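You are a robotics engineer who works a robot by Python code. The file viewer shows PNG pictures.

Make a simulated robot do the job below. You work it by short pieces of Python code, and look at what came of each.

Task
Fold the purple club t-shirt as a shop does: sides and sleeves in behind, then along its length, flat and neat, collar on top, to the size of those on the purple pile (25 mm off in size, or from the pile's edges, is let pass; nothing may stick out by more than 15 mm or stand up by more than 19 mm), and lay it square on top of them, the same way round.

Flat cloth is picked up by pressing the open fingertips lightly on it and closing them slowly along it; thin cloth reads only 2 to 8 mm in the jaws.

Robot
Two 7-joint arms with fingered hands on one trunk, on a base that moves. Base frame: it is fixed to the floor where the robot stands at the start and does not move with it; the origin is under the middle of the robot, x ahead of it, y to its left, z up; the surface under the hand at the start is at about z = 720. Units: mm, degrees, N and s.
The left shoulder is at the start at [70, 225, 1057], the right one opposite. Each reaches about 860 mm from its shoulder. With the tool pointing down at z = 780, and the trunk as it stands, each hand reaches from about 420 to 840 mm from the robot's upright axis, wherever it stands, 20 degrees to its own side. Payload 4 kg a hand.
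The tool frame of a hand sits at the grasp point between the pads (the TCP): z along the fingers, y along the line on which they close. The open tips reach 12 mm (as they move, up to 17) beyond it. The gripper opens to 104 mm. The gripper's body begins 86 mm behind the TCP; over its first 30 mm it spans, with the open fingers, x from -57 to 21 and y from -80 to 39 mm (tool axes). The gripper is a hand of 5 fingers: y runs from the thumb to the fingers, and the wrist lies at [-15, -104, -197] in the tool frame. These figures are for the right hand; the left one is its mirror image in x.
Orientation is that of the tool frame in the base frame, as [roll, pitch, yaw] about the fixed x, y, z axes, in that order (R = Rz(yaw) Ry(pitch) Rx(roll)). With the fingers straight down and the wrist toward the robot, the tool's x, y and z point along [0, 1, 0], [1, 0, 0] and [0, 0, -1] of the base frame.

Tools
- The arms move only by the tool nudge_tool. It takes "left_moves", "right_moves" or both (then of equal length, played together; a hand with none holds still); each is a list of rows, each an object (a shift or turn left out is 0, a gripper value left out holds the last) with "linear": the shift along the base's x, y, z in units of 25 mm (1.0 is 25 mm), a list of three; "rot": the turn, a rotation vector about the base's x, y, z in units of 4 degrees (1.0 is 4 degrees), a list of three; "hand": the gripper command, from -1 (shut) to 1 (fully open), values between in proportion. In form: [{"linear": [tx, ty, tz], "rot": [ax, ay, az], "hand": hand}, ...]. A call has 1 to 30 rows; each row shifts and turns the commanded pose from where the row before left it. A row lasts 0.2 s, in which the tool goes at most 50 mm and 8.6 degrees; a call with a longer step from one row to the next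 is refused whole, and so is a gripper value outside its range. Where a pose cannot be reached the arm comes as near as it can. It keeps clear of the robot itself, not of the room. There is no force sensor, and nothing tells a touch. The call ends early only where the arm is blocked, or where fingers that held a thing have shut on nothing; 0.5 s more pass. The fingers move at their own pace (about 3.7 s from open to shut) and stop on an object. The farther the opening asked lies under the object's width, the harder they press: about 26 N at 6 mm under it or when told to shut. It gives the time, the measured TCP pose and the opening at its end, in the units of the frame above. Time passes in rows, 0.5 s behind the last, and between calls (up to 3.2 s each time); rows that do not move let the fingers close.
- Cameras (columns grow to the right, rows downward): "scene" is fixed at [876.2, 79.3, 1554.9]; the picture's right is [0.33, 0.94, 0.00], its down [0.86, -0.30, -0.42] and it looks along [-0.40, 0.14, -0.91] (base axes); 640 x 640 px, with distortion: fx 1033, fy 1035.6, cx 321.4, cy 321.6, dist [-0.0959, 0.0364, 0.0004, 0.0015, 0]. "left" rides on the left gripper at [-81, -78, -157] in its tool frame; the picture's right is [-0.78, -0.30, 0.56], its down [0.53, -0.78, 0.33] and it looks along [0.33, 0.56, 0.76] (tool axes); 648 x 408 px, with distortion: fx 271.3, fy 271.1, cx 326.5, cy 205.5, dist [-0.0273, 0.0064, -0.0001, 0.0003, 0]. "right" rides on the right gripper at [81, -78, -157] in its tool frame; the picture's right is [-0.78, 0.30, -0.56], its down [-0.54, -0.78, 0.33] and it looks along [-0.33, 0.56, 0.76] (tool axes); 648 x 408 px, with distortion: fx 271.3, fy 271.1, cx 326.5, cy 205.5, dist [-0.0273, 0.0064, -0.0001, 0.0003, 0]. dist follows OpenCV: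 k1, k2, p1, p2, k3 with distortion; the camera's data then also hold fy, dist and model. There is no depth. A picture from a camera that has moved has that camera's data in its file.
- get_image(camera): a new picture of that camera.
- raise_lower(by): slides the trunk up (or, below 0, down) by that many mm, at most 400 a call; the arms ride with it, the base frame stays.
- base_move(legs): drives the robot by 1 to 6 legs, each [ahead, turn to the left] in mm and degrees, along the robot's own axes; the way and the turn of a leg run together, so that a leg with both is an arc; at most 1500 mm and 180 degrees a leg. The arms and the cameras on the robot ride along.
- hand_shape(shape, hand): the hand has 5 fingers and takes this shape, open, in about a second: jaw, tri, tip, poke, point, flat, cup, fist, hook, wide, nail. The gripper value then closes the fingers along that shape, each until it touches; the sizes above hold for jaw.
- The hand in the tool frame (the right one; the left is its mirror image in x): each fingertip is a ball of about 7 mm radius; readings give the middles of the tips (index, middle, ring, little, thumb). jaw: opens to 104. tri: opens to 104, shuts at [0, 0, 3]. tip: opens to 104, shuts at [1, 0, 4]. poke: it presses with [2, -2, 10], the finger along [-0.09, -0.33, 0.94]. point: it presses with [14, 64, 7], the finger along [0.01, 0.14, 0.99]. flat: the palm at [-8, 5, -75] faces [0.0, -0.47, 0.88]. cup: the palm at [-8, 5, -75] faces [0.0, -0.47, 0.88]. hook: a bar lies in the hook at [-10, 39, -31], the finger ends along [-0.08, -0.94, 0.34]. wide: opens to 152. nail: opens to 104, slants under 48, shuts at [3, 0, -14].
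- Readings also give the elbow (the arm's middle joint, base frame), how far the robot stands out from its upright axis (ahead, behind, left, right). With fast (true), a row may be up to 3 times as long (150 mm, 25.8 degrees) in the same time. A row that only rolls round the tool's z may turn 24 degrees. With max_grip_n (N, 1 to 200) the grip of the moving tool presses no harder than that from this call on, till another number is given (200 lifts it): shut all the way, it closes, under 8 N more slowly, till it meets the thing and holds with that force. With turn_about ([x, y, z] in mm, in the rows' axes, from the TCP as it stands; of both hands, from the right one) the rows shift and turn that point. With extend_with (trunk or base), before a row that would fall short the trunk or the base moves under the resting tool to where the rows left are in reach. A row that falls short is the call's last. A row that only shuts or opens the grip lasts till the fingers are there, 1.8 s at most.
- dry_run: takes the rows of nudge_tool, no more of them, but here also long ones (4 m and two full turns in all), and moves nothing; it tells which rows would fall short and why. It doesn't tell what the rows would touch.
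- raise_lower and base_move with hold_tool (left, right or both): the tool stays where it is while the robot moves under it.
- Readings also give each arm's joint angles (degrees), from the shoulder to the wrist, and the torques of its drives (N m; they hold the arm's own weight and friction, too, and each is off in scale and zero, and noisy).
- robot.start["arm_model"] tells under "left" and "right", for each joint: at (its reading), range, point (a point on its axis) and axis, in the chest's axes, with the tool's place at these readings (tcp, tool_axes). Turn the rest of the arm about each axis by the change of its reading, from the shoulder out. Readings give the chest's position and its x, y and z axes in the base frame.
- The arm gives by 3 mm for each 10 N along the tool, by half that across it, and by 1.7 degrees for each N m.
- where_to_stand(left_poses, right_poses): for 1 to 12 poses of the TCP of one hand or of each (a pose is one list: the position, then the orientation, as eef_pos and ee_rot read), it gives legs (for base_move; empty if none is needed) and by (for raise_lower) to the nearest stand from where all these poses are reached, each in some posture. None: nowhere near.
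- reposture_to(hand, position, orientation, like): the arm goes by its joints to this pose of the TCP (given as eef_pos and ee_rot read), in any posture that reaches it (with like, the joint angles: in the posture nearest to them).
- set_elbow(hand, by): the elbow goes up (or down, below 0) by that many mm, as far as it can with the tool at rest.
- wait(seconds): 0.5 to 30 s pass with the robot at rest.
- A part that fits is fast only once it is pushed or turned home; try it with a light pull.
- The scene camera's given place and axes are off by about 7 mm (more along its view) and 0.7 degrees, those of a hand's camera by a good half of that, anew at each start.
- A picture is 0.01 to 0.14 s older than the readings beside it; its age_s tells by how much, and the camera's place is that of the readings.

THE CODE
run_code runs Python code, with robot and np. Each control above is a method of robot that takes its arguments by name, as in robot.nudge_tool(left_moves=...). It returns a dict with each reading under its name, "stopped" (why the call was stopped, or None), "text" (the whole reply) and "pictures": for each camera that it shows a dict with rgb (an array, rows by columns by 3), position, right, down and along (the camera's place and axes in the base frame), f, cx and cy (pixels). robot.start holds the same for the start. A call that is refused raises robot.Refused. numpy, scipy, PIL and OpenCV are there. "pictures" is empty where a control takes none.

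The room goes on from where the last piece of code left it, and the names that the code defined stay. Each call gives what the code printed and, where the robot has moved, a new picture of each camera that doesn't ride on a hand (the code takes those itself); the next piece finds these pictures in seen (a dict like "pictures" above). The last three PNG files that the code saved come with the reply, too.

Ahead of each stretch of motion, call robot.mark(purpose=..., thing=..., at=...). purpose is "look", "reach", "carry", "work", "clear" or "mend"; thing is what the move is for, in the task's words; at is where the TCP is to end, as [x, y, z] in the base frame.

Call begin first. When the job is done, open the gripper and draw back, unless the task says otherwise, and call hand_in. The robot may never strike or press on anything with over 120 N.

Request:
begin()

```text
The code runs in /workdir/runs/start0.
time: 0.0
left_eef_pos: [524.3, 313.3, 952.4]
left_ee_rot: [180.0, 0.0, 90.0]
left_gripper_width: 103.7
left_shape: jaw
left_fingertips: [[-5.7, 58.5, 3.6], [11.7, 59.6, 4.1], [28.1, 60.3, -0.3], [43.0, 57.7, -19.4], [0.1, -58.6, 1.9]]
left_joint angles: [55.9, 57.3, -27.9, 115.4, 59.8, -98.1, 36.5]
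left_joint torques: [9.64, 5.3, 4.42, 0.64, -0.55, 0.7, 0.09]
left_elbow: [234.0, 497.9, 968.0]
right_eef_pos: [492.7, -126.5, 995.0]
right_ee_rot: [-180.0, 0.0, 90.0]
right_gripper_width: 103.7
right_shape: jaw
right_fingertips: [[5.7, 58.6, 3.0], [-11.6, 59.6, 4.3], [-27.7, 58.9, -0.3], [-43.3, 57.4, -19.4], [0.0, -59.3, 1.9]]
right_joint angles: [99.1, 42.1, -73.8, 119.9, 70.7, -97.2, 73.6]
right_joint torques: [14.5, -0.91, 6.11, -1.88, -0.76, 0.27, 0.0]
right_elbow: [324.0, -432.0, 1103.0]
trunk travel left (down, up): [-552.0, 388.0]
robot x, y, heading: [1.6, -0.2, -0.1]
stands out: [600.0, 270.0, 580.0, 500.0]
chest position: [0.2, 0.1, 1057.0]
chest axes: [[1.0, 0.0, -0.0002], [0.0, 1.0, -0.0001], [0.0002, 0.0001, 1.0]]
at 0 s; pictures: scene
```

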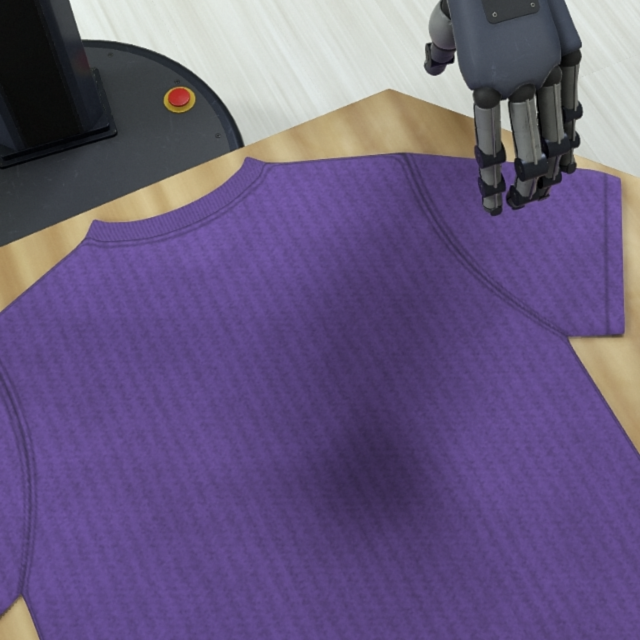

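```python
from PIL import Image
import json
print(robot.start.keys())
print(robot.start['arm_model'])
for c in ['left','right','scene']:
    r = robot.get_image(camera=c)
    p = r['pictures'][c]
    print(c, {k:v for k,v in p.items() if k!='rgb'})
    Image.fromarray(p['rgb']).resize((p['rgb'].shape[1]*2,p['rgb'].shape[0]*2),Image.LANCZOS).save(f'{c}0.png')
    globals()[c+'0']=p
print(r['text'])
```

```text
dict_keys(['stopped', 'text', 'time', 'left_eef_pos', 'left_ee_rot', 'left_gripper_width', 'left_shape', 'left_fingertips', 'left_joint angles', 'left_joint torques', 'left_elbow', 'right_eef_pos', 'right_ee_rot', 'right_gripper_width', 'right_shape', 'right_fingertips', 'right_joint angles', 'right_joint torques', 'right_elbow', 'trunk travel left (down, up)', 'robot x, y, heading', 'stands out', 'chest position', 'chest axes', 'pictures', 'arm_model'])
{'left': {'at': [55.92, 57.35, -27.88, 115.38, 59.82, -98.12, 36.52], 'range': [[-66.0, 170.0], [-23.0, 147.0], [-147.0, 147.0], [2.0, 144.0], [-164.0, 164.0], [-115.0, 115.0], [-172.0, 172.0]], 'point': [[69.8, 154.9, 0.1], [69.8, 224.9, 0.1], [114.1, 308.3, -29.8], [233.7, 497.7, -89.4], [303.5, 452.4, -31.8], [419.5, 328.2, 93.0], [452.6, 328.2, 49.1]], 'axis': [[0.0, -1.0, -0.0001], [0.5601, -0.0001, 0.8284], [-0.447, -0.842, 0.3022], [0.3546, -0.4768, -0.8043], [-0.5505, 0.5889, -0.5918], [-0.4751, -0.8038, -0.3579], [-0.6018, 0.0001, 0.7986]], 'slides': [False, False, False, False, False, False, False], 'tcp': [524.0, 313.2, -104.2], 'tool_axes': [[-0.0002, 1.0, -0.0003], [1.0, 0.0002, 0.0], [0.0, -0.0003, -1.0]]}, 'right': {'at': [99.11, 42.11, -73.81, 119.86, 70.7, -97.2, 73.57], 'range': [[-66.0, 170.0], [-23.0, 147.0], [-147.0, 147.0], [2.0, 144.0], [-164.0, 164.0], [-115.0, 115.0], [-172.0, 172.0]], 'point':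 [[69.8, -155.1, 0.1], [69.8, -225.1, 0.1], [142.3, -291.5, 11.7], [323.4, -432.1, 46.4], [356.7, -342.2, 78.9], [388.0, -141.6, 135.5], [421.1, -141.6, 91.6]], 'axis': [[0.0, -1.0, -0.0001], [0.1585, 0.0001, -0.9874], [0.7325, -0.6706, 0.1175], [-0.3368, -0.2068, 0.9186], [0.1484, 0.9517, 0.2687], [0.7663, -0.2825, 0.5771], [0.6016, 0.0, -0.7988]], 'slides': [False, False, False, False, False, False, False], 'tcp': [492.4, -126.6, -61.8], 'tool_axes': [[-0.0003, 1.0, -0.0002], [1.0, 0.0003, -0.0003], [-0.0003, -0.0002, -1.0]]}}
left {'position': array([ 446.7,  232.7, 1109.6]), 'right': array([-0.2965, -0.7771, -0.555 ]), 'down': array([-0.777 ,  0.5342, -0.3329]), 'along': array([ 0.5554,  0.3326, -0.7623]), 'f': 271.3, 'cx': 326.5, 'cy': 205.5, 'fy': 271.1, 'dist': array([-0.0273,  0.0064, -0.0001,  0.0003,  0.    ]), 'model': 'radial', 'age_s': 0.035}
right {'position': array([ 414. ,  -46. , 1151.6]), 'right': array([ 0.2965, -0.7752,  0.5578]), 'down': array([-0.7771, -0.5353, -0.331 ]), 'along': array([ 0.5551, -0.3353, -0.7611]), 'f': 271.3, 'cx': 326.5, 'cy': 205.5, 'fy': 271.1, 'dist': array([-0.0273,  0.0064, -0.0001,  0.0003,  0.    ]), 'model': 'radial', 'age_s': 0.024}
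scene {'position': array([ 876.2,   79.3, 1554.9]), 'right': array([0.3327, 0.943 , 0.    ]), 'down': array([ 0.8558, -0.3019, -0.4201]), 'along': array([-0.3962,  0.1398, -0.9075]), 'f': 1033.0, 'cx': 321.4, 'cy': 321.6, 'fy': 1035.6, 'dist': array([-0.0959,  0.0364,  0.0004,  0.0015,  0.    ]), 'model': 'radial', 'age_s': 0.044}
taken
at 0 s; pictures: left0.png, right0.png, scene0.png
```

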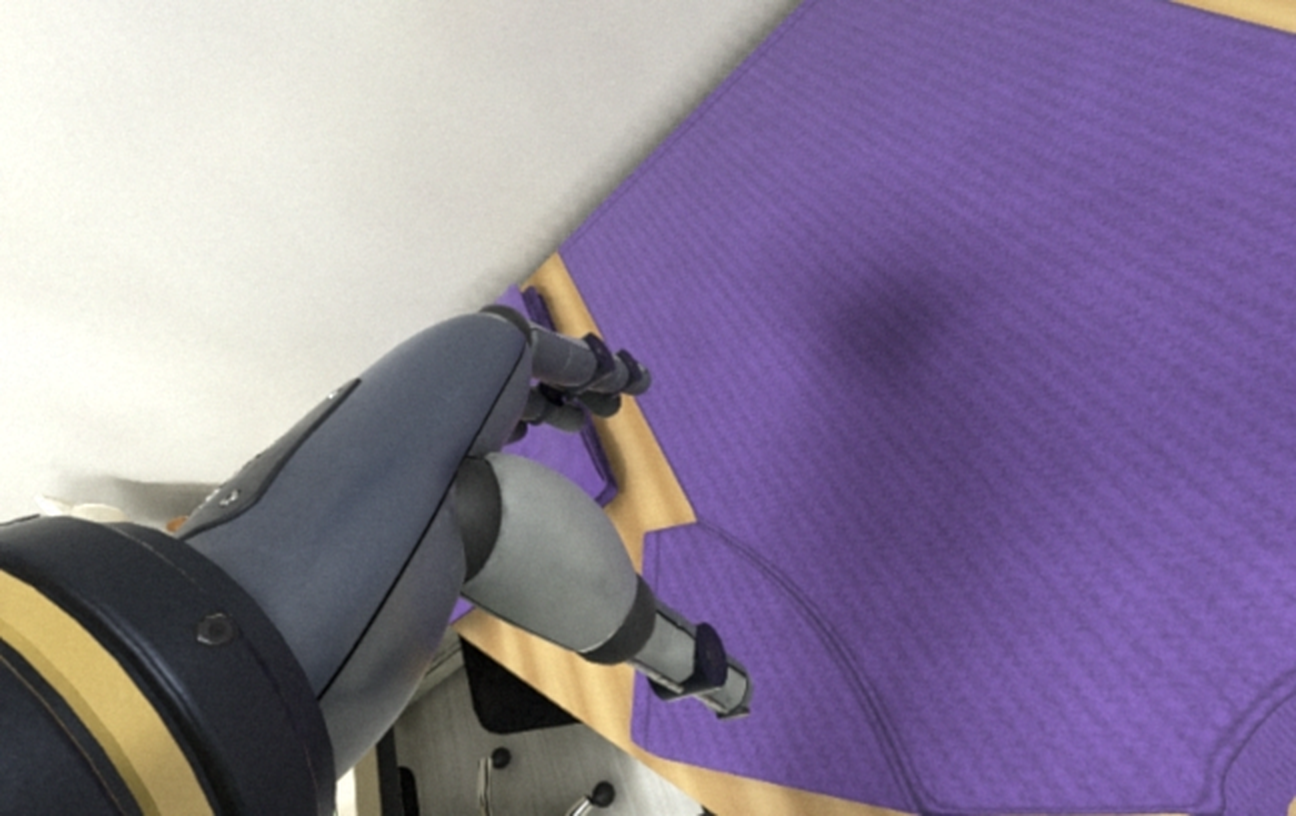

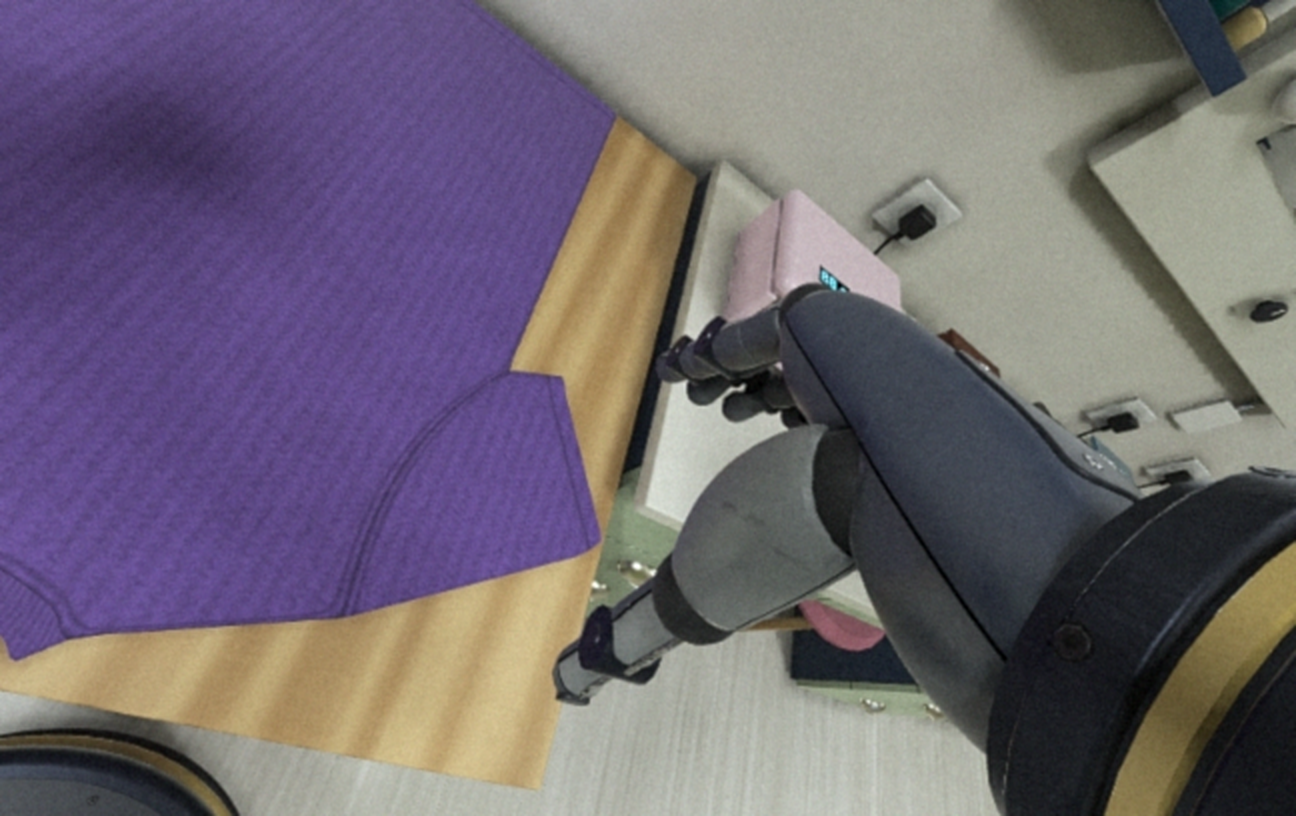

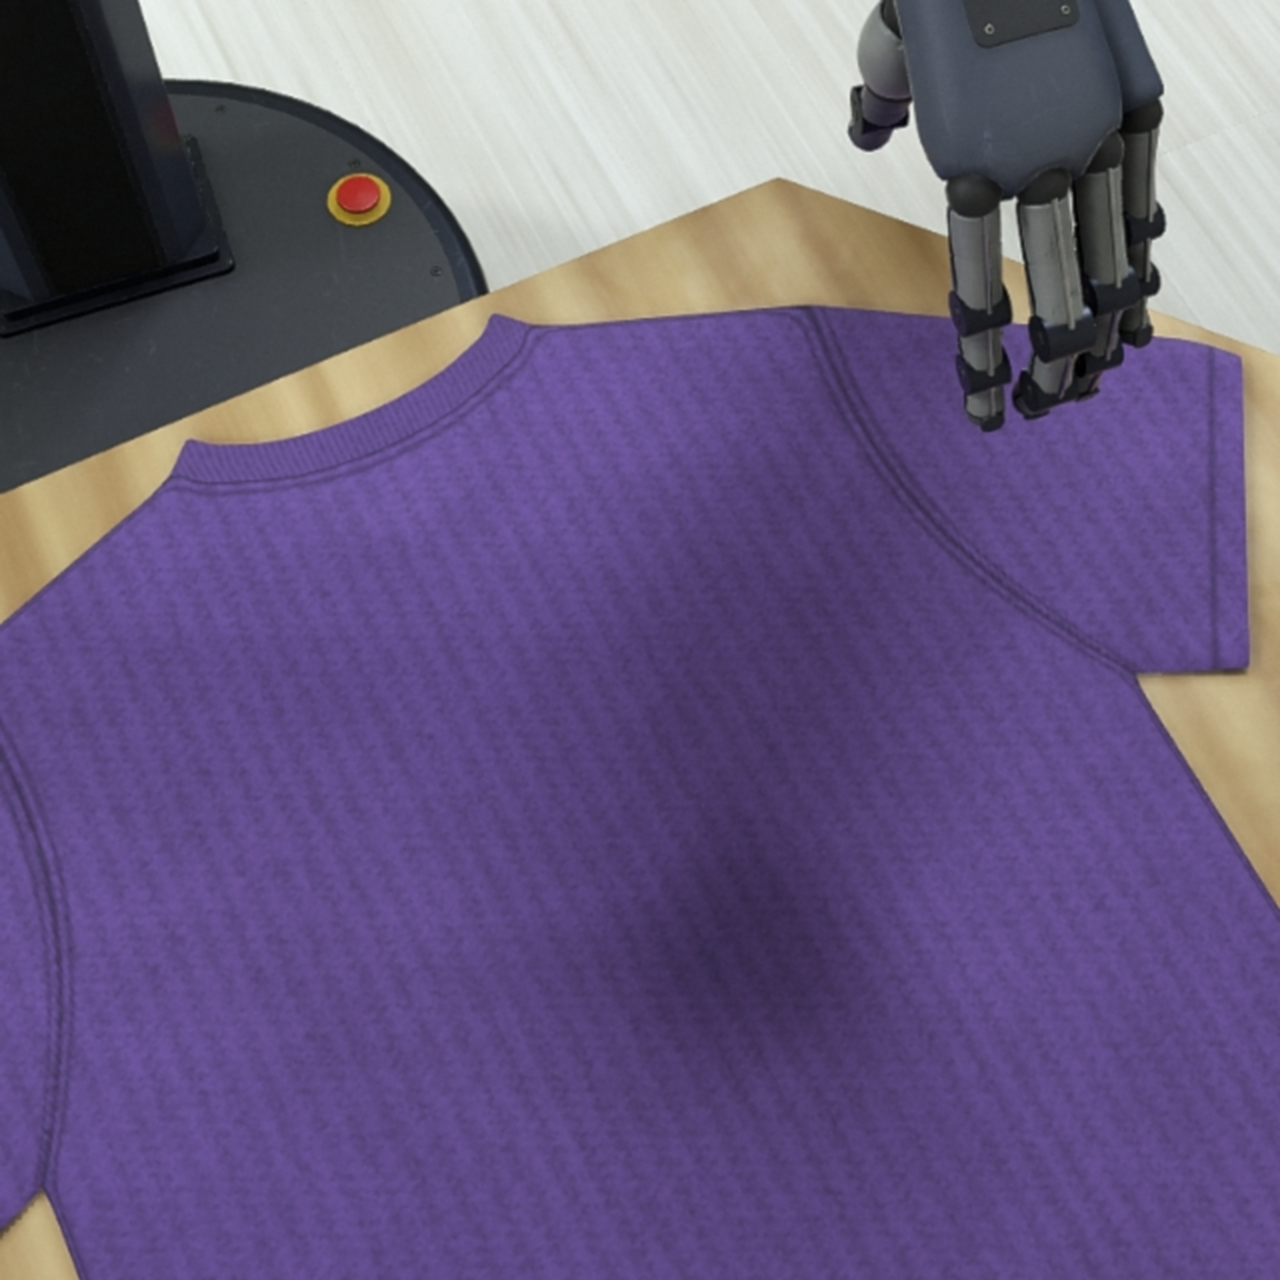

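```python
import cv2
def proj(p, P):
    P=np.asarray(P,float); d=P-p['position']
    r=p['right']/np.linalg.norm(p['right']); dn=p['down']/np.linalg.norm(p['down']); a=p['along']/np.linalg.norm(p['along'])
    z=d@a; x=(d@r)/z; y=(d@dn)/z
    k1,k2,p1,p2,k3=p['dist']; r2=x*x+y*y
    f=1+k1*r2+k2*r2*r2+k3*r2**3
    xd=x*f+2*p1*x*y+p2*(r2+2*x*x); yd=y*f+p1*(r2+2*y*y)+2*p2*x*y
    u=p['f']*xd+p['cx']; v=p['fy']*yd+p['cy']
    bad=(z<=1)|(r2>3.0)
    u=np.where(bad,-1e4,u); v=np.where(bad,-1e4,v)
    return np.stack([u,v],-1)
def ray(p,uv):
    K=np.array([[p['f'],0,p['cx']],[0,p['fy'],p['cy']],[0,0,1]])
    n=cv2.undistortPointsIter(np.array(uv,float).reshape(-1,1,2),K,np.array(p['dist'],float),None,None,(3,50,1e-9)).reshape(-1,2)
    d=n[:,:1]*p['right']+n[:,1:]*p['down']+p['along']
    return d/np.linalg.norm(d,axis=1,keepdims=True)
def back(p,uv,z=720):
    d=ray(p,uv); t=(z-p['position'][2])/d[:,2]
    return p['position']+d*t[:,None]
def ortho(p,z=720,xr=(200,1200),yr=(-500,1100),s=1.0,grid=100):
    # picture: up = +x, left = +y
    xs=np.arange(xr[1],xr[0],-1/s); ys=np.arange(yr[1],yr[0],-1/s)
    X,Y=np.meshgrid(xs,ys,indexing='ij')
    uv=proj(p,np.stack([X,Y,np.full_like(X,z)],-1)).astype(np.float32)
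    im=cv2.remap(p['rgb'],uv[...,0],uv[...,1],cv2.INTER_CUBIC)
    im=np.ascontiguousarray(im)
    if grid:
        ov=im.copy()
        for x in range(int(np.ceil(xr[0]/grid)*grid),int(xr[1]),grid):
            r=int(round((xr[1]-x)*s)); cv2.line(ov,(0,r),(im.shape[1],r),(255,255,255),1); cv2.putText(im,str(x),(2,r-2),0,0.45,(255,255,0),1);cv2.putText(ov,str(x),(2,r-2),0,0.45,(255,255,0),1)
        for y in range(int(np.ceil(yr[0]/grid)*grid),int(yr[1]),grid):
            c=int(round((yr[1]-y)*s)); cv2.line(ov,(c,0),(c,im.shape[0]),(255,255,255),1); cv2.putText(im,str(y),(c+2,12),0,0.45,(255,255,0),1);cv2.putText(ov,str(y),(c+2,12),0,0.45,(255,255,0),1)
        im=cv2.addWeighted(im,0.7,ov,0.3,0)
    return im
def save(im,n): Image.fromarray(im).save(n)
save(ortho(left0,s=0.9),'oL.png'); save(ortho(right0,s=0.9),'oR.png'); save(ortho(scene0,s=0.9),'oS.png')
```

```text
at 0 s; pictures: oL.png, oR.png, oS.png
```

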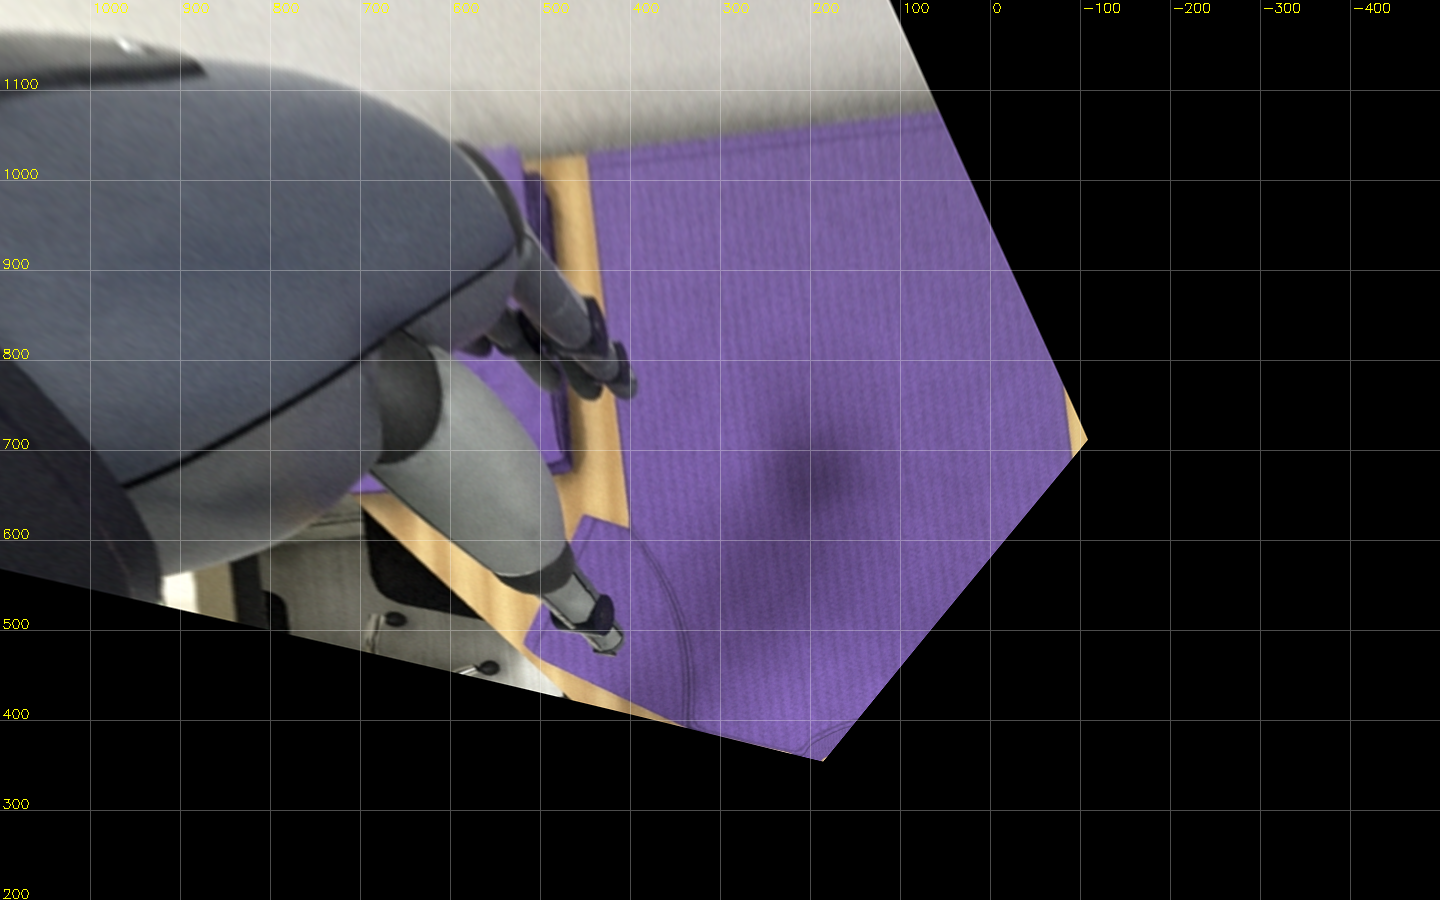

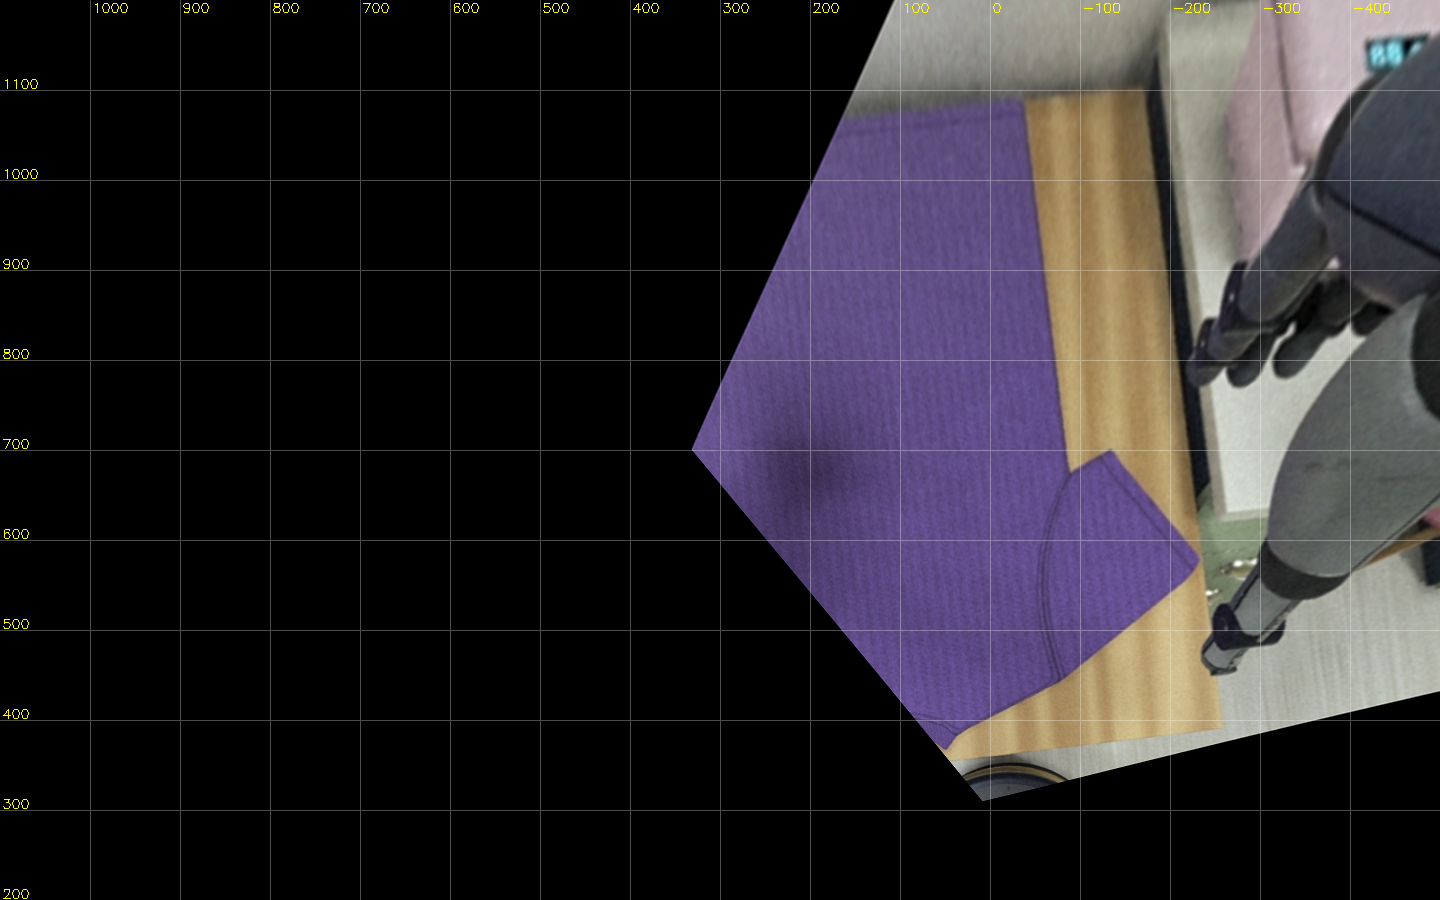

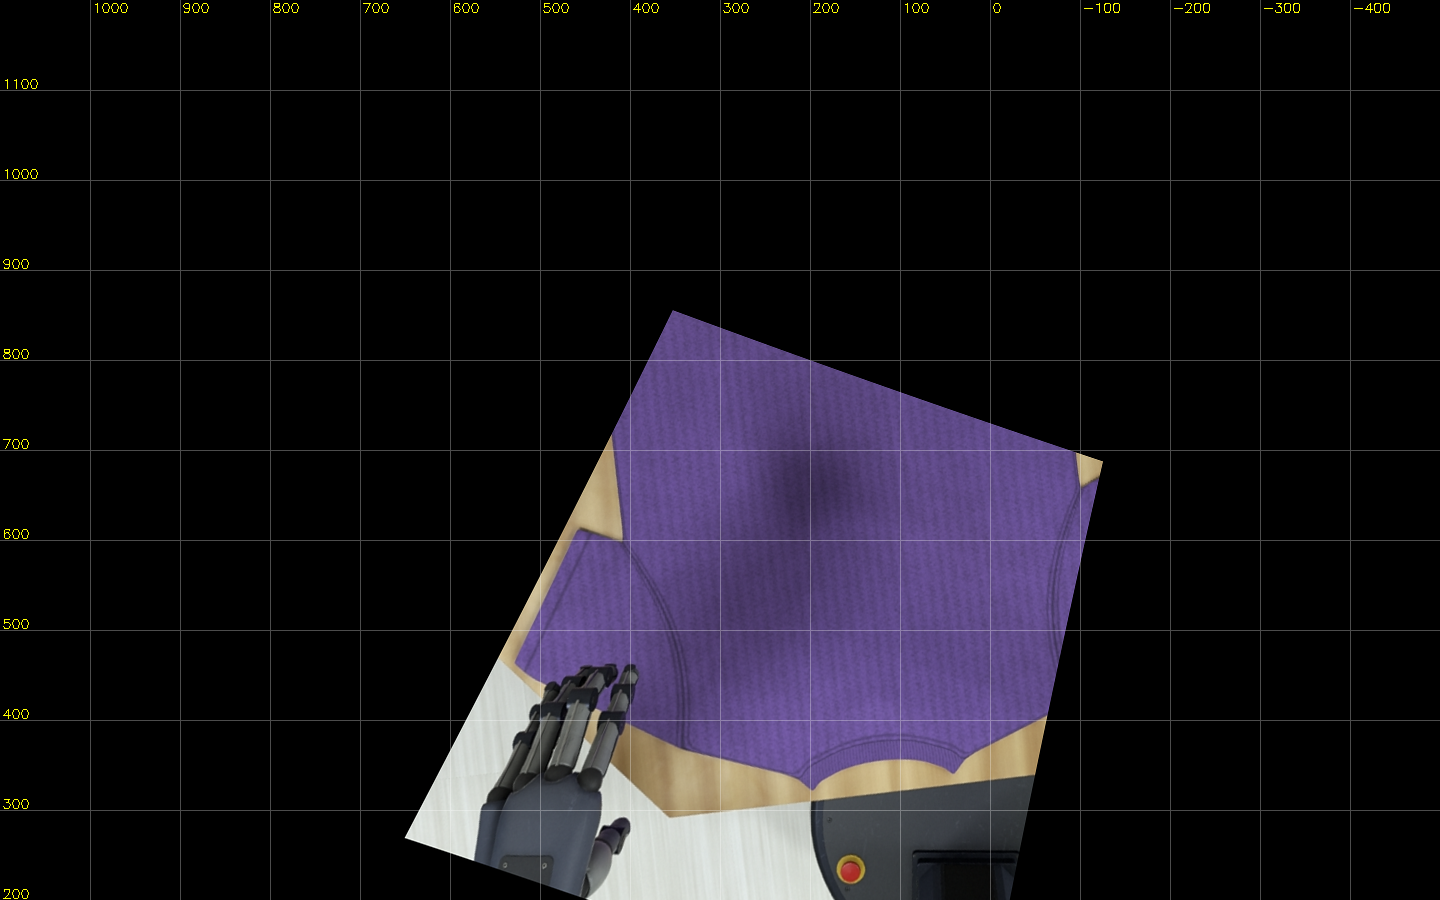

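```python
from scipy.spatial.transform import Rotation as Rot
from scipy.optimize import least_squares
AM=robot.start['arm_model']
def fk(side,q,allpts=False):
    m=AM[side]; R=np.eye(3); t=np.zeros(3); pts=[]
    for i in range(7):
        a=np.array(m['axis'][i]); a=a/np.linalg.norm(a); p=np.array(m['point'][i])
        pts.append(R@p+t)
        Ri=Rot.from_rotvec(a*np.radians(q[i]-m['at'][i])).as_matrix()
        t=R@(p-Ri@p)+t; R=R@Ri
    T=np.array(m['tool_axes']).T
    P=R@np.array(m['tcp'])+t
    return (P,R@T,np.array(pts)) if allpts else (P,R@T)
print(fk('left',AM['left']['at'],True))
def eul(R): return Rot.from_matrix(R).as_euler('xyz',degrees=True)
def RE(e): return Rot.from_euler('xyz',e,degrees=True).as_matrix()
R0=RE([180,0,90])
def Rz(a): return Rot.from_euler('z',a,degrees=True).as_matrix()
def Ry(a): return Rot.from_euler('y',a,degrees=True).as_matrix()
def Rx(a): return Rot.from_euler('x',a,degrees=True).as_matrix()
for nm,(Lp,Rp) in {'hemL':([[1000,420,725,180,0,97]],None),'hemR':(None,[[1050,-20,725,180,0,97]]),'both':([[480,450,725,180,0,97]],[[1000,420,725,180,0,97]]),'both2':([[1000,420,725,180,0,97]],[[480,450,725,180,0,97]])}.items():
    try:
        kw={}
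        if Lp: kw['left_poses']=Lp
        if Rp: kw['right_poses']=Rp
        r=robot.where_to_stand(**kw); print(nm,r['text'])
    except Exception as e: print(nm,e)
im=Image.fromarray(scene0['rgb']).crop((0,0,320,240)).resize((1280,960),Image.LANCZOS); im=Image.fromarray((255*(np.array(im)/255.)**0.5).astype(np.uint8)); im.save('c1.png')
Image.fromarray(left0['rgb']).crop((200,110,380,330)).resize((900,1100),Image.LANCZOS).save('c2.png')
```

```text
(array([ 524. ,  313.2, -104.2]), array([[-2.e-04,  1.e+00,  0.e+00],
       [ 1.e+00,  2.e-04, -3.e-04],
       [-3.e-04,  0.e+00, -1.e+00]]), array([[ 6.980e+01,  1.549e+02,  1.000e-01],
       [ 6.980e+01,  2.249e+02,  1.000e-01],
       [ 1.141e+02,  3.083e+02, -2.980e+01],
       [ 2.337e+02,  4.977e+02, -8.940e+01],
       [ 3.035e+02,  4.524e+02, -3.180e+01],
       [ 4.195e+02,  3.282e+02,  9.300e+01],
       [ 4.526e+02,  3.282e+02,  4.910e+01]]))
hemL legs: [[375.0, 0.0]]
by: 0.0
hemR legs: [[0.0, 11.3], [382.4, 0.0], [0.0, -11.3]]
by: -100.0
both legs: [[0.0, 45.0], [318.2, 0.0], [0.0, 15.0]]
by: 0.0
both2 legs: [[0.0, 51.3], [480.2, 0.0], [0.0, -81.3]]
by: 100.0
at 0 s; pictures: scene, c1.png, c2.png
```

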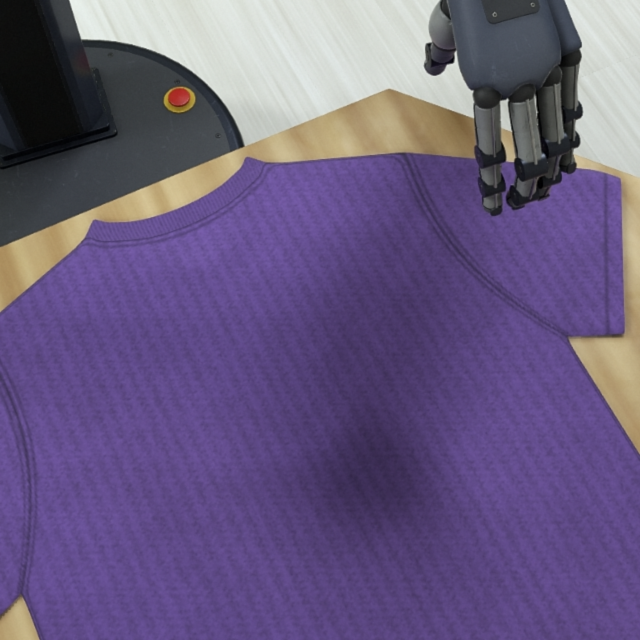

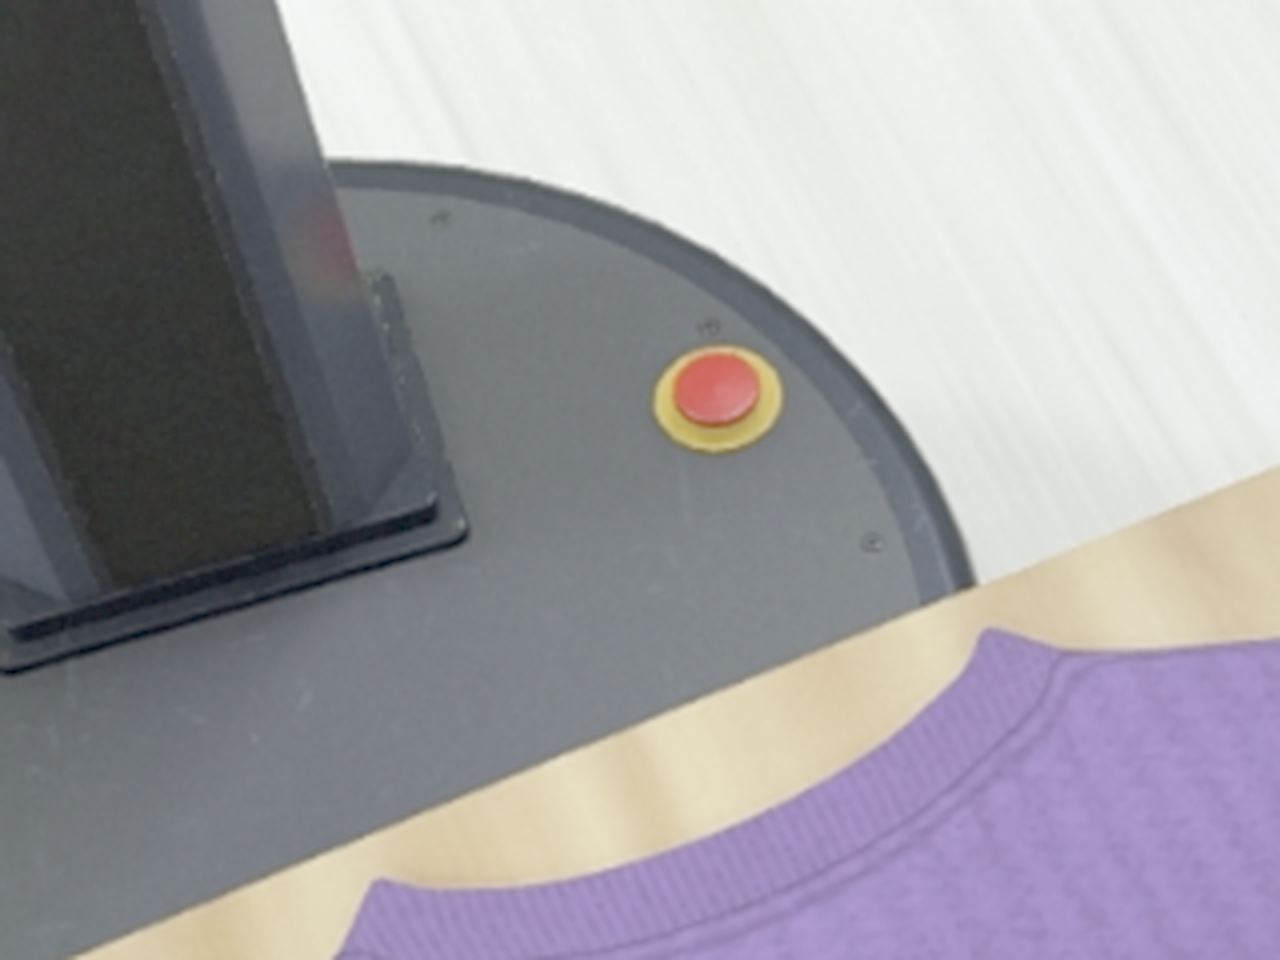

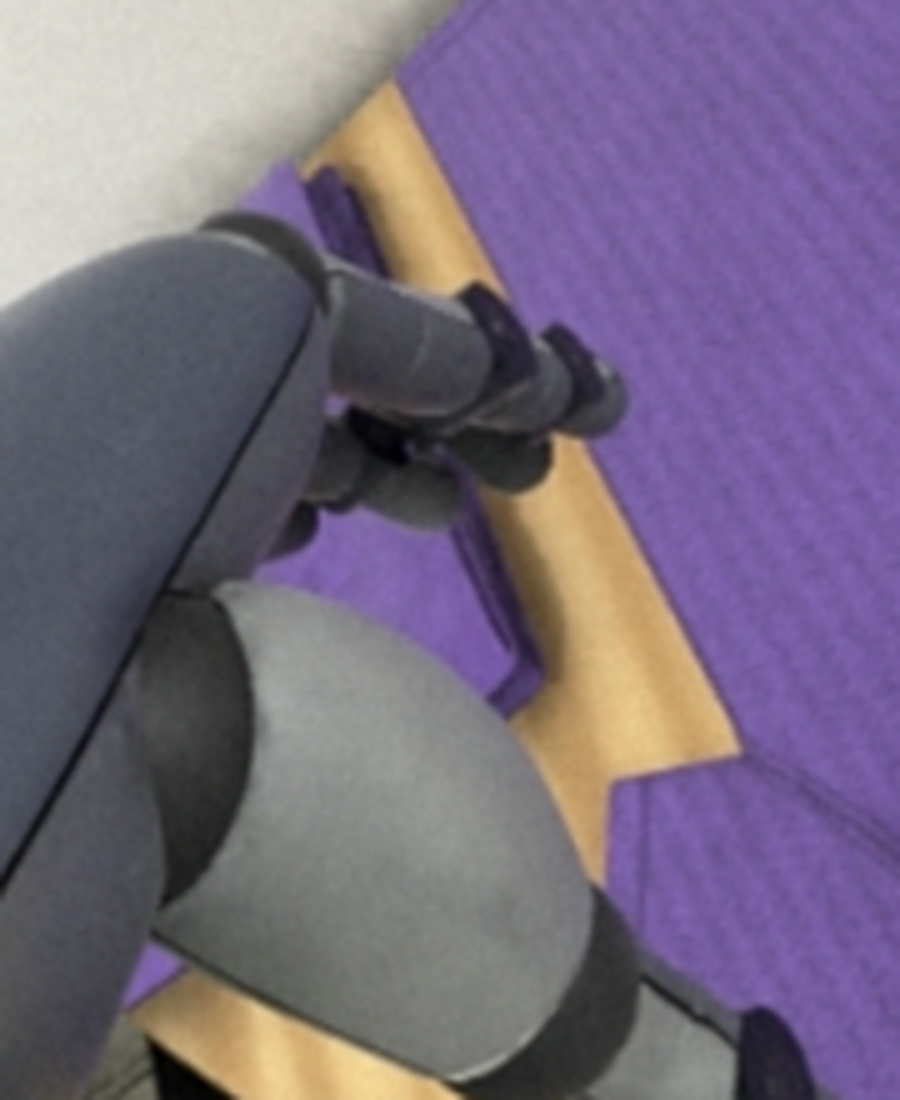

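```python
from scipy.spatial.transform import Slerp
ST=dict(robot.start)
def upd(r):
    for k,v in r.items():
        if k not in('pictures',): ST[k]=v
    return r
def pose(side): return np.array(ST[side+'_eef_pos'],float),RE(ST[side+'_ee_rot'])
def interp(A,B,n,ease=True):
    (p0,Ra),(p1,Rb)=A,B
    s=np.arange(1,n+1)/n
    if ease: s=0.5*s+0.5*(0.5-0.5*np.cos(np.pi*s))
    sl=Slerp([0,1],Rot.from_matrix([Ra,Rb]))
    return [(p0+(np.array(p1)-p0)*t,sl(min(t,1)).as_matrix()) for t in s]
def torows(start,path,hands=None):
    rows=[];p,R=start
    for i,(q,S) in enumerate(path):
        row={'linear':[float(x) for x in (np.array(q)-p)/25],'rot':[float(x) for x in Rot.from_matrix(S@R.T).as_rotvec(degrees=True)/4]}
        if hands is not None and hands[i] is not None: row['hand']=float(hands[i])
        rows.append(row);p,R=np.array(q,float),S
    return rows
def camof(side,P,R):
    sg=-1 if side=='left' else 1
    base=left0 if side=='left' else right0
    P0=np.array(robot.start[side+'_eef_pos']);Rs=RE(robot.start[side+'_ee_rot'])
    M=R@Rs.T
    c=dict(base); c['position']=P+M@(base['position']-P0)
    for k in('right','down','along'): c[k]=M@base[k]
    return c
pile=np.array([[670,465,750],[1000,500,750],[970,760,750],[640,720,750]])
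for P,R in [((540,560,950),Rz(45)@R0),((560,600,940),Rz(35)@R0),((520,560,930),Rz(55)@R0),((540,620,950),Rz(30)@R0)]:
    c=camof('left',np.array(P),R); print(P,c['position'].round(),(proj(c,pile)*2).round().tolist())
    rows=torows(pose('left'),interp(pose('left'),(np.array(P),R),10))
    print(robot.dry_run(left_moves=rows)['text'])
```

```text
(540, 560, 950) [ 542.  448. 1107.] [[1058.0, 406.0], [1095.0, -30.0], [760.0, 79.0], [683.0, 389.0]]
every row is in reach
left fingertips at the last pose, as now bent (base frame): [[585.0, 597.0, 947.0], [574.0, 610.0, 946.0], [563.0, 622.0, 950.0], [550.0, 631.0, 969.0], [498.0, 518.0, 948.0]]
(560, 600, 940) [ 543.  489. 1097.] [[1102.0, 403.0], [1028.0, -16.0], [714.0, 121.0], [687.0, 439.0]]
every row is in reach
left fingertips at the last pose, as now bent (base frame): [[611.0, 628.0, 937.0], [602.0, 643.0, 936.0], [593.0, 657.0, 940.0], [582.0, 668.0, 959.0], [512.0, 566.0, 938.0]]
(520, 560, 930) [ 542.  450. 1087.] [[1117.0, 399.0], [1277.0, -114.0], [848.0, -1.0], [712.0, 332.0]]
every row is in reach
left fingertips at the last pose, as now bent (base frame): [[558.0, 604.0, 927.0], [545.0, 615.0, 926.0], [531.0, 625.0, 930.0], [517.0, 631.0, 949.0], [486.0, 512.0, 928.0]]
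(540, 620, 950) [ 513.  511. 1107.] [[1117.0, 353.0], [998.0, -19.0], [706.0, 128.0], [708.0, 430.0]]
every row is in reach
left fingertips at the last pose, as now bent (base frame): [[593.0, 644.0, 947.0], [586.0, 659.0, 946.0], [578.0, 674.0, 950.0], [568.0, 686.0, 969.0], [489.0, 590.0, 948.0]]
at 0 s; pictures: scene
```

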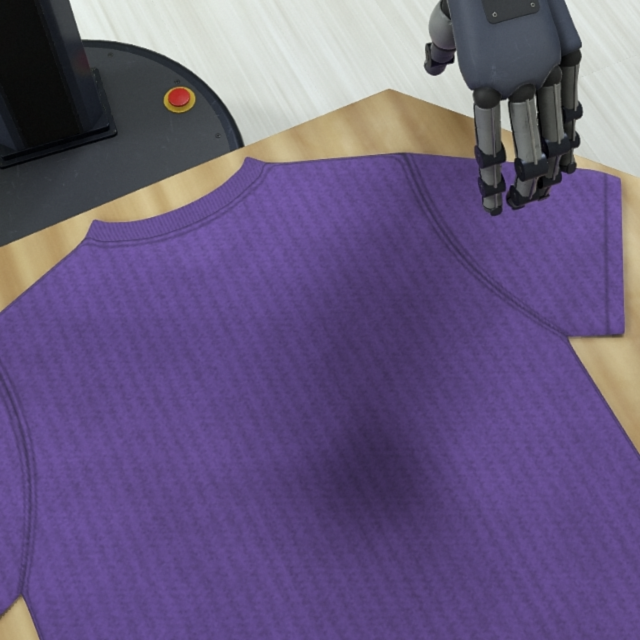

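```python
P=np.array([585,615,955.]);R=Rz(36)@Ry(-10)@R0
c=camof('left',P,R); print(c['position'].round(),(proj(c,pile)*2).round().tolist())
rows=torows(pose('left'),interp(pose('left'),(P,R),10))
d=robot.dry_run(left_moves=rows); print(d['text'])
if 'every row is in reach' in d['text']:
    robot.mark(purpose='look',thing='the purple pile',at=P.tolist())
    r=upd(robot.nudge_tool(left_moves=rows)); print(r['text'])
    PICS={'left0':left0,'right0':right0,'scene0':scene0}
    def snap(c,name=None,sv=True):
        p=robot.get_image(camera=c)['pictures'][c]
        if name: PICS[name]=p
        if sv: Image.fromarray(p['rgb']).resize((p['rgb'].shape[1]*2,p['rgb'].shape[0]*2),Image.LANCZOS).save(f'{c}.png')
        return p
    left1=snap('left','left1'); scene1=snap('scene','scene1',False)
    save(ortho(left1,z=750,xr=(450,1150),yr=(200,1000),s=1.5),'o1.png')
```

```text
[ 548.  489. 1096.] [[1200.0, 520.0], [1103.0, 88.0], [780.0, 209.0], [735.0, 520.0]]
every row is in reach
left fingertips at the last pose, as now bent (base frame): [[635.0, 644.0, 962.0], [626.0, 659.0, 962.0], [616.0, 672.0, 966.0], [602.0, 681.0, 984.0], [538.0, 581.0, 943.0]]
time: 2.5
left_eef_pos: [585.1, 615.3, 954.8]
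left_ee_rot: [170.1, 0.2, 126.0]
left_gripper_width: 103.7
left_shape: jaw
left_fingertips: [[-5.7, 58.5, 3.6], [11.7, 59.6, 4.1], [28.1, 60.3, -0.3], [43.0, 57.7, -19.4], [0.1, -58.6, 1.9]]
left_joint angles: [52.6, 66.8, -21.9, 80.2, 42.9, -78.8, 31.1]
left_joint torques: [9.17, 9.75, 4.65, 2.77, -0.64, 0.87, 0.07]
left_elbow: [190.0, 525.0, 989.0]
right_eef_pos: [492.9, -126.4, 994.9]
right_ee_rot: [-180.0, 0.0, 90.0]
right_gripper_width: 103.7
right_shape: jaw
right_fingertips: [[5.7, 58.6, 3.0], [-11.6, 59.6, 4.3], [-27.7, 58.9, -0.3], [-43.3, 57.4, -19.4], [0.0, -59.3, 1.9]]
right_joint angles: [99.1, 42.1, -73.8, 119.8, 70.7, -97.2, 73.6]
right_joint torques: [14.64, -1.21, 6.67, -1.98, -0.73, 0.25, -0.05]
right_elbow: [324.0, -432.0, 1103.0]
left joints allow a turn about the tool's z of: [80.0, -100.0]
trunk travel left (down, up): [-552.0, 388.0]
robot x, y, heading: [1.6, -0.2, -0.1]
stands out: [650.0, 270.0, 690.0, 500.0]
chest position: [0.2, 0.1, 1057.0]
chest axes: [[1.0, 0.0, -0.0002], [0.0, 1.0, -0.0001], [0.0002, 0.0001, 1.0]]
at 2 s; pictures: scene, left.png, o1.png
```

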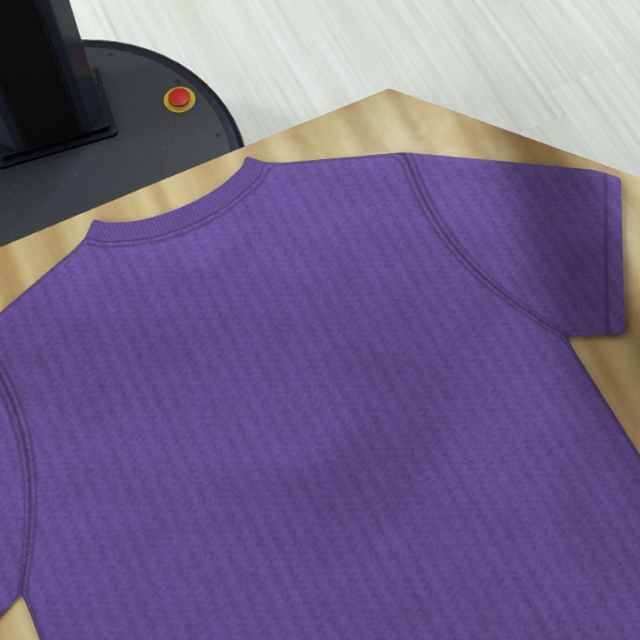

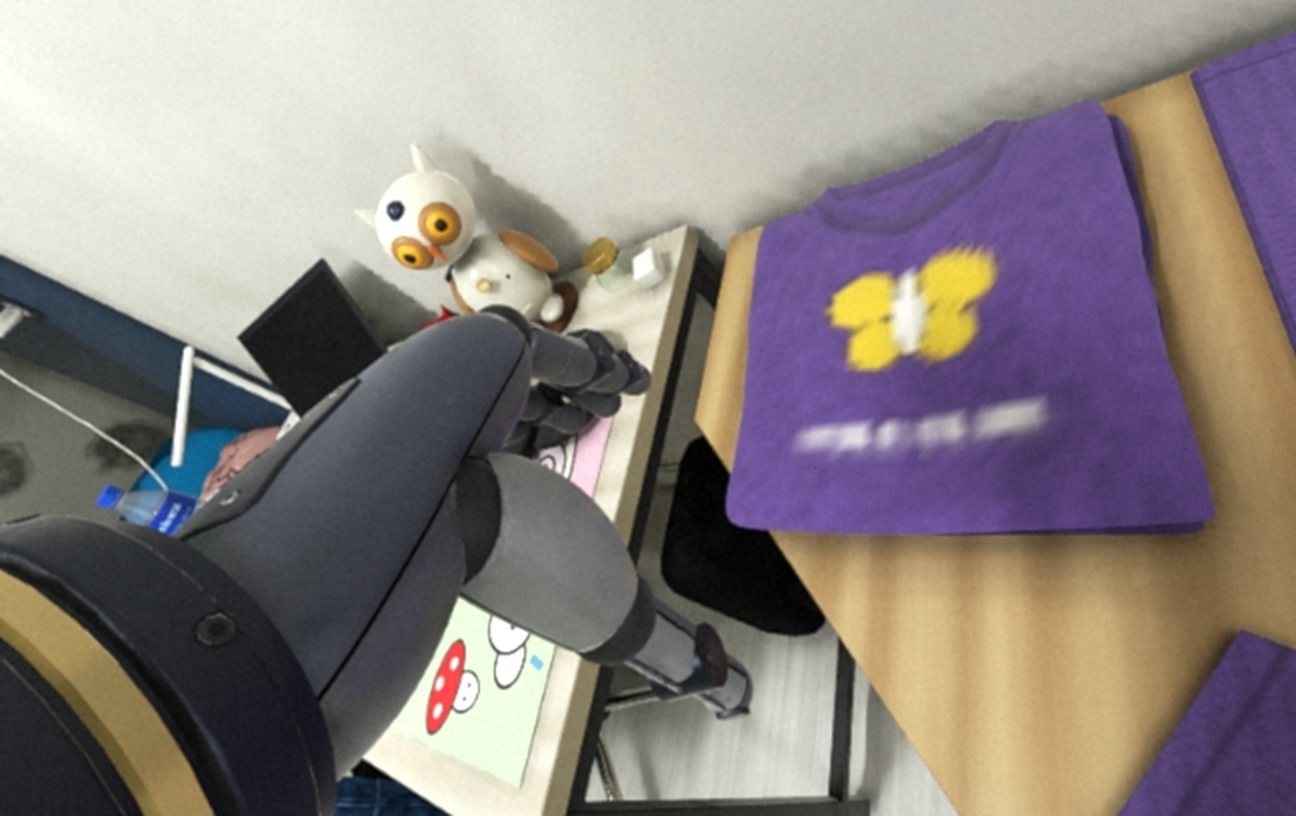

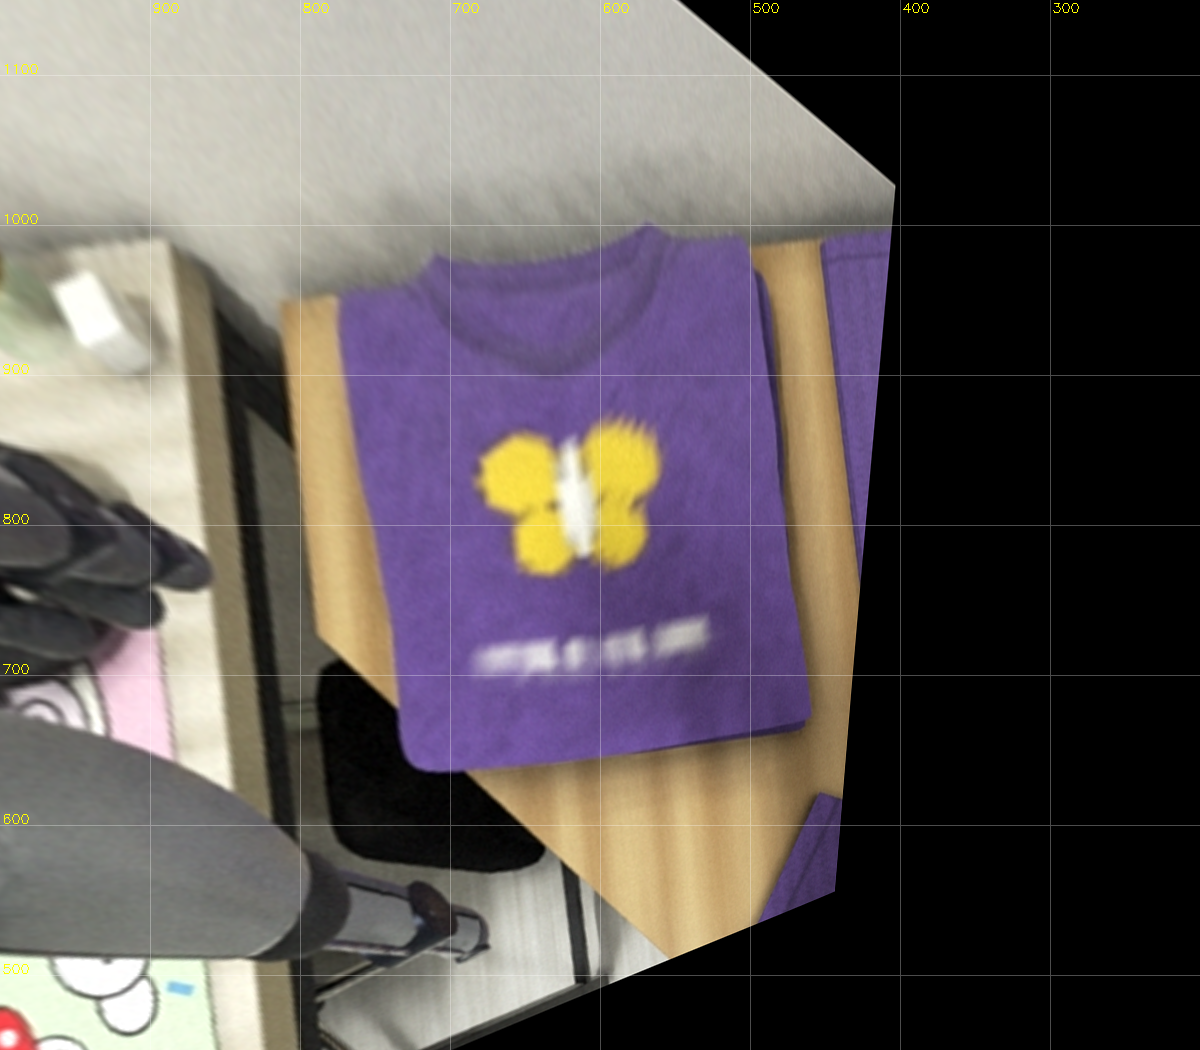

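```python
def montage(items,half=14,z=8,cols=6,name='m.png',gamma=0.8):
    tiles=[]
    for nm,pn,(u,v) in items:
        p=PICS[pn]; n=2*half*z
        M=np.array([[1/z,0,u-half+0.5/z],[0,1/z,v-half+0.5/z]],np.float32)
        t=cv2.warpAffine(p['rgb'],M,(n,n),flags=cv2.INTER_CUBIC|cv2.WARP_INVERSE_MAP)
        t=(255*(t/255.)**gamma).astype(np.uint8)
        c=n//2
        for a,b in(((c-20,c),(c-6,c)),((c+6,c),(c+20,c)),((c,c-20),(c,c-6)),((c,c+6),(c,c+20))): cv2.line(t,a,b,(255,0,0),1)
        cv2.putText(t,f'{pn} {nm}',(2,12),0,0.45,(0,255,0),1); cv2.putText(t,f'{u:.1f},{v:.1f}',(2,n-4),0,0.45,(0,255,0),1)
        t[0]=0;t[:,0]=0
        tiles.append(t)
    while len(tiles)%cols: tiles.append(np.zeros_like(tiles[0]))
    save(np.vstack([np.hstack(tiles[i:i+cols]) for i in range(0,len(tiles),cols)]),name)
h=lambda u,v:((u-0.5)/2,(v-0.5)/2)
OBS=[('pitL','scene1',h(1137,675)),('slLlo','scene1',h(1249,668)),('slLup','scene1',h(1241,357)),('shL','scene1',h(812,306)),('cbL','scene1',h(533,325)),('ctL','scene1',h(493,313)),('ctR','scene1',h(188,438)),('cbR','scene1',h(171,477)),('pitR','scene1',h(45,1189)),
('pitL','left0',h(696,521)),('slLlo','left0',h(645,533)),('slLup','left0',h(632,742)),('hemL','left0',h(558,252)),('pFR','left0',h(515,286)),('pNL','left0',h(452,623)),('pNR','left0',h(607,487)),
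('pitR','right0',h(511,371)),('slRlo','right0',h(562,377)),('slRup','right0',h(600,543)),('shR','right0',h(340,617)),('cbR','right0',h(67,639)),('ctR','right0',h(16,660)),('hemR','right0',h(617,116)),
('slLlo','left1',h(1241,631)),('hemL','left1',h(1190,72)),('pFR','left1',h(1099,99)),('pNR','left1',h(1215,517)),('pNL','left1',h(727,522)),('pFL','left1',h(763,226)),('pctR','left1',h(999,120))]
montage(OBS)
```

```text
at 2 s; pictures: m.png
```

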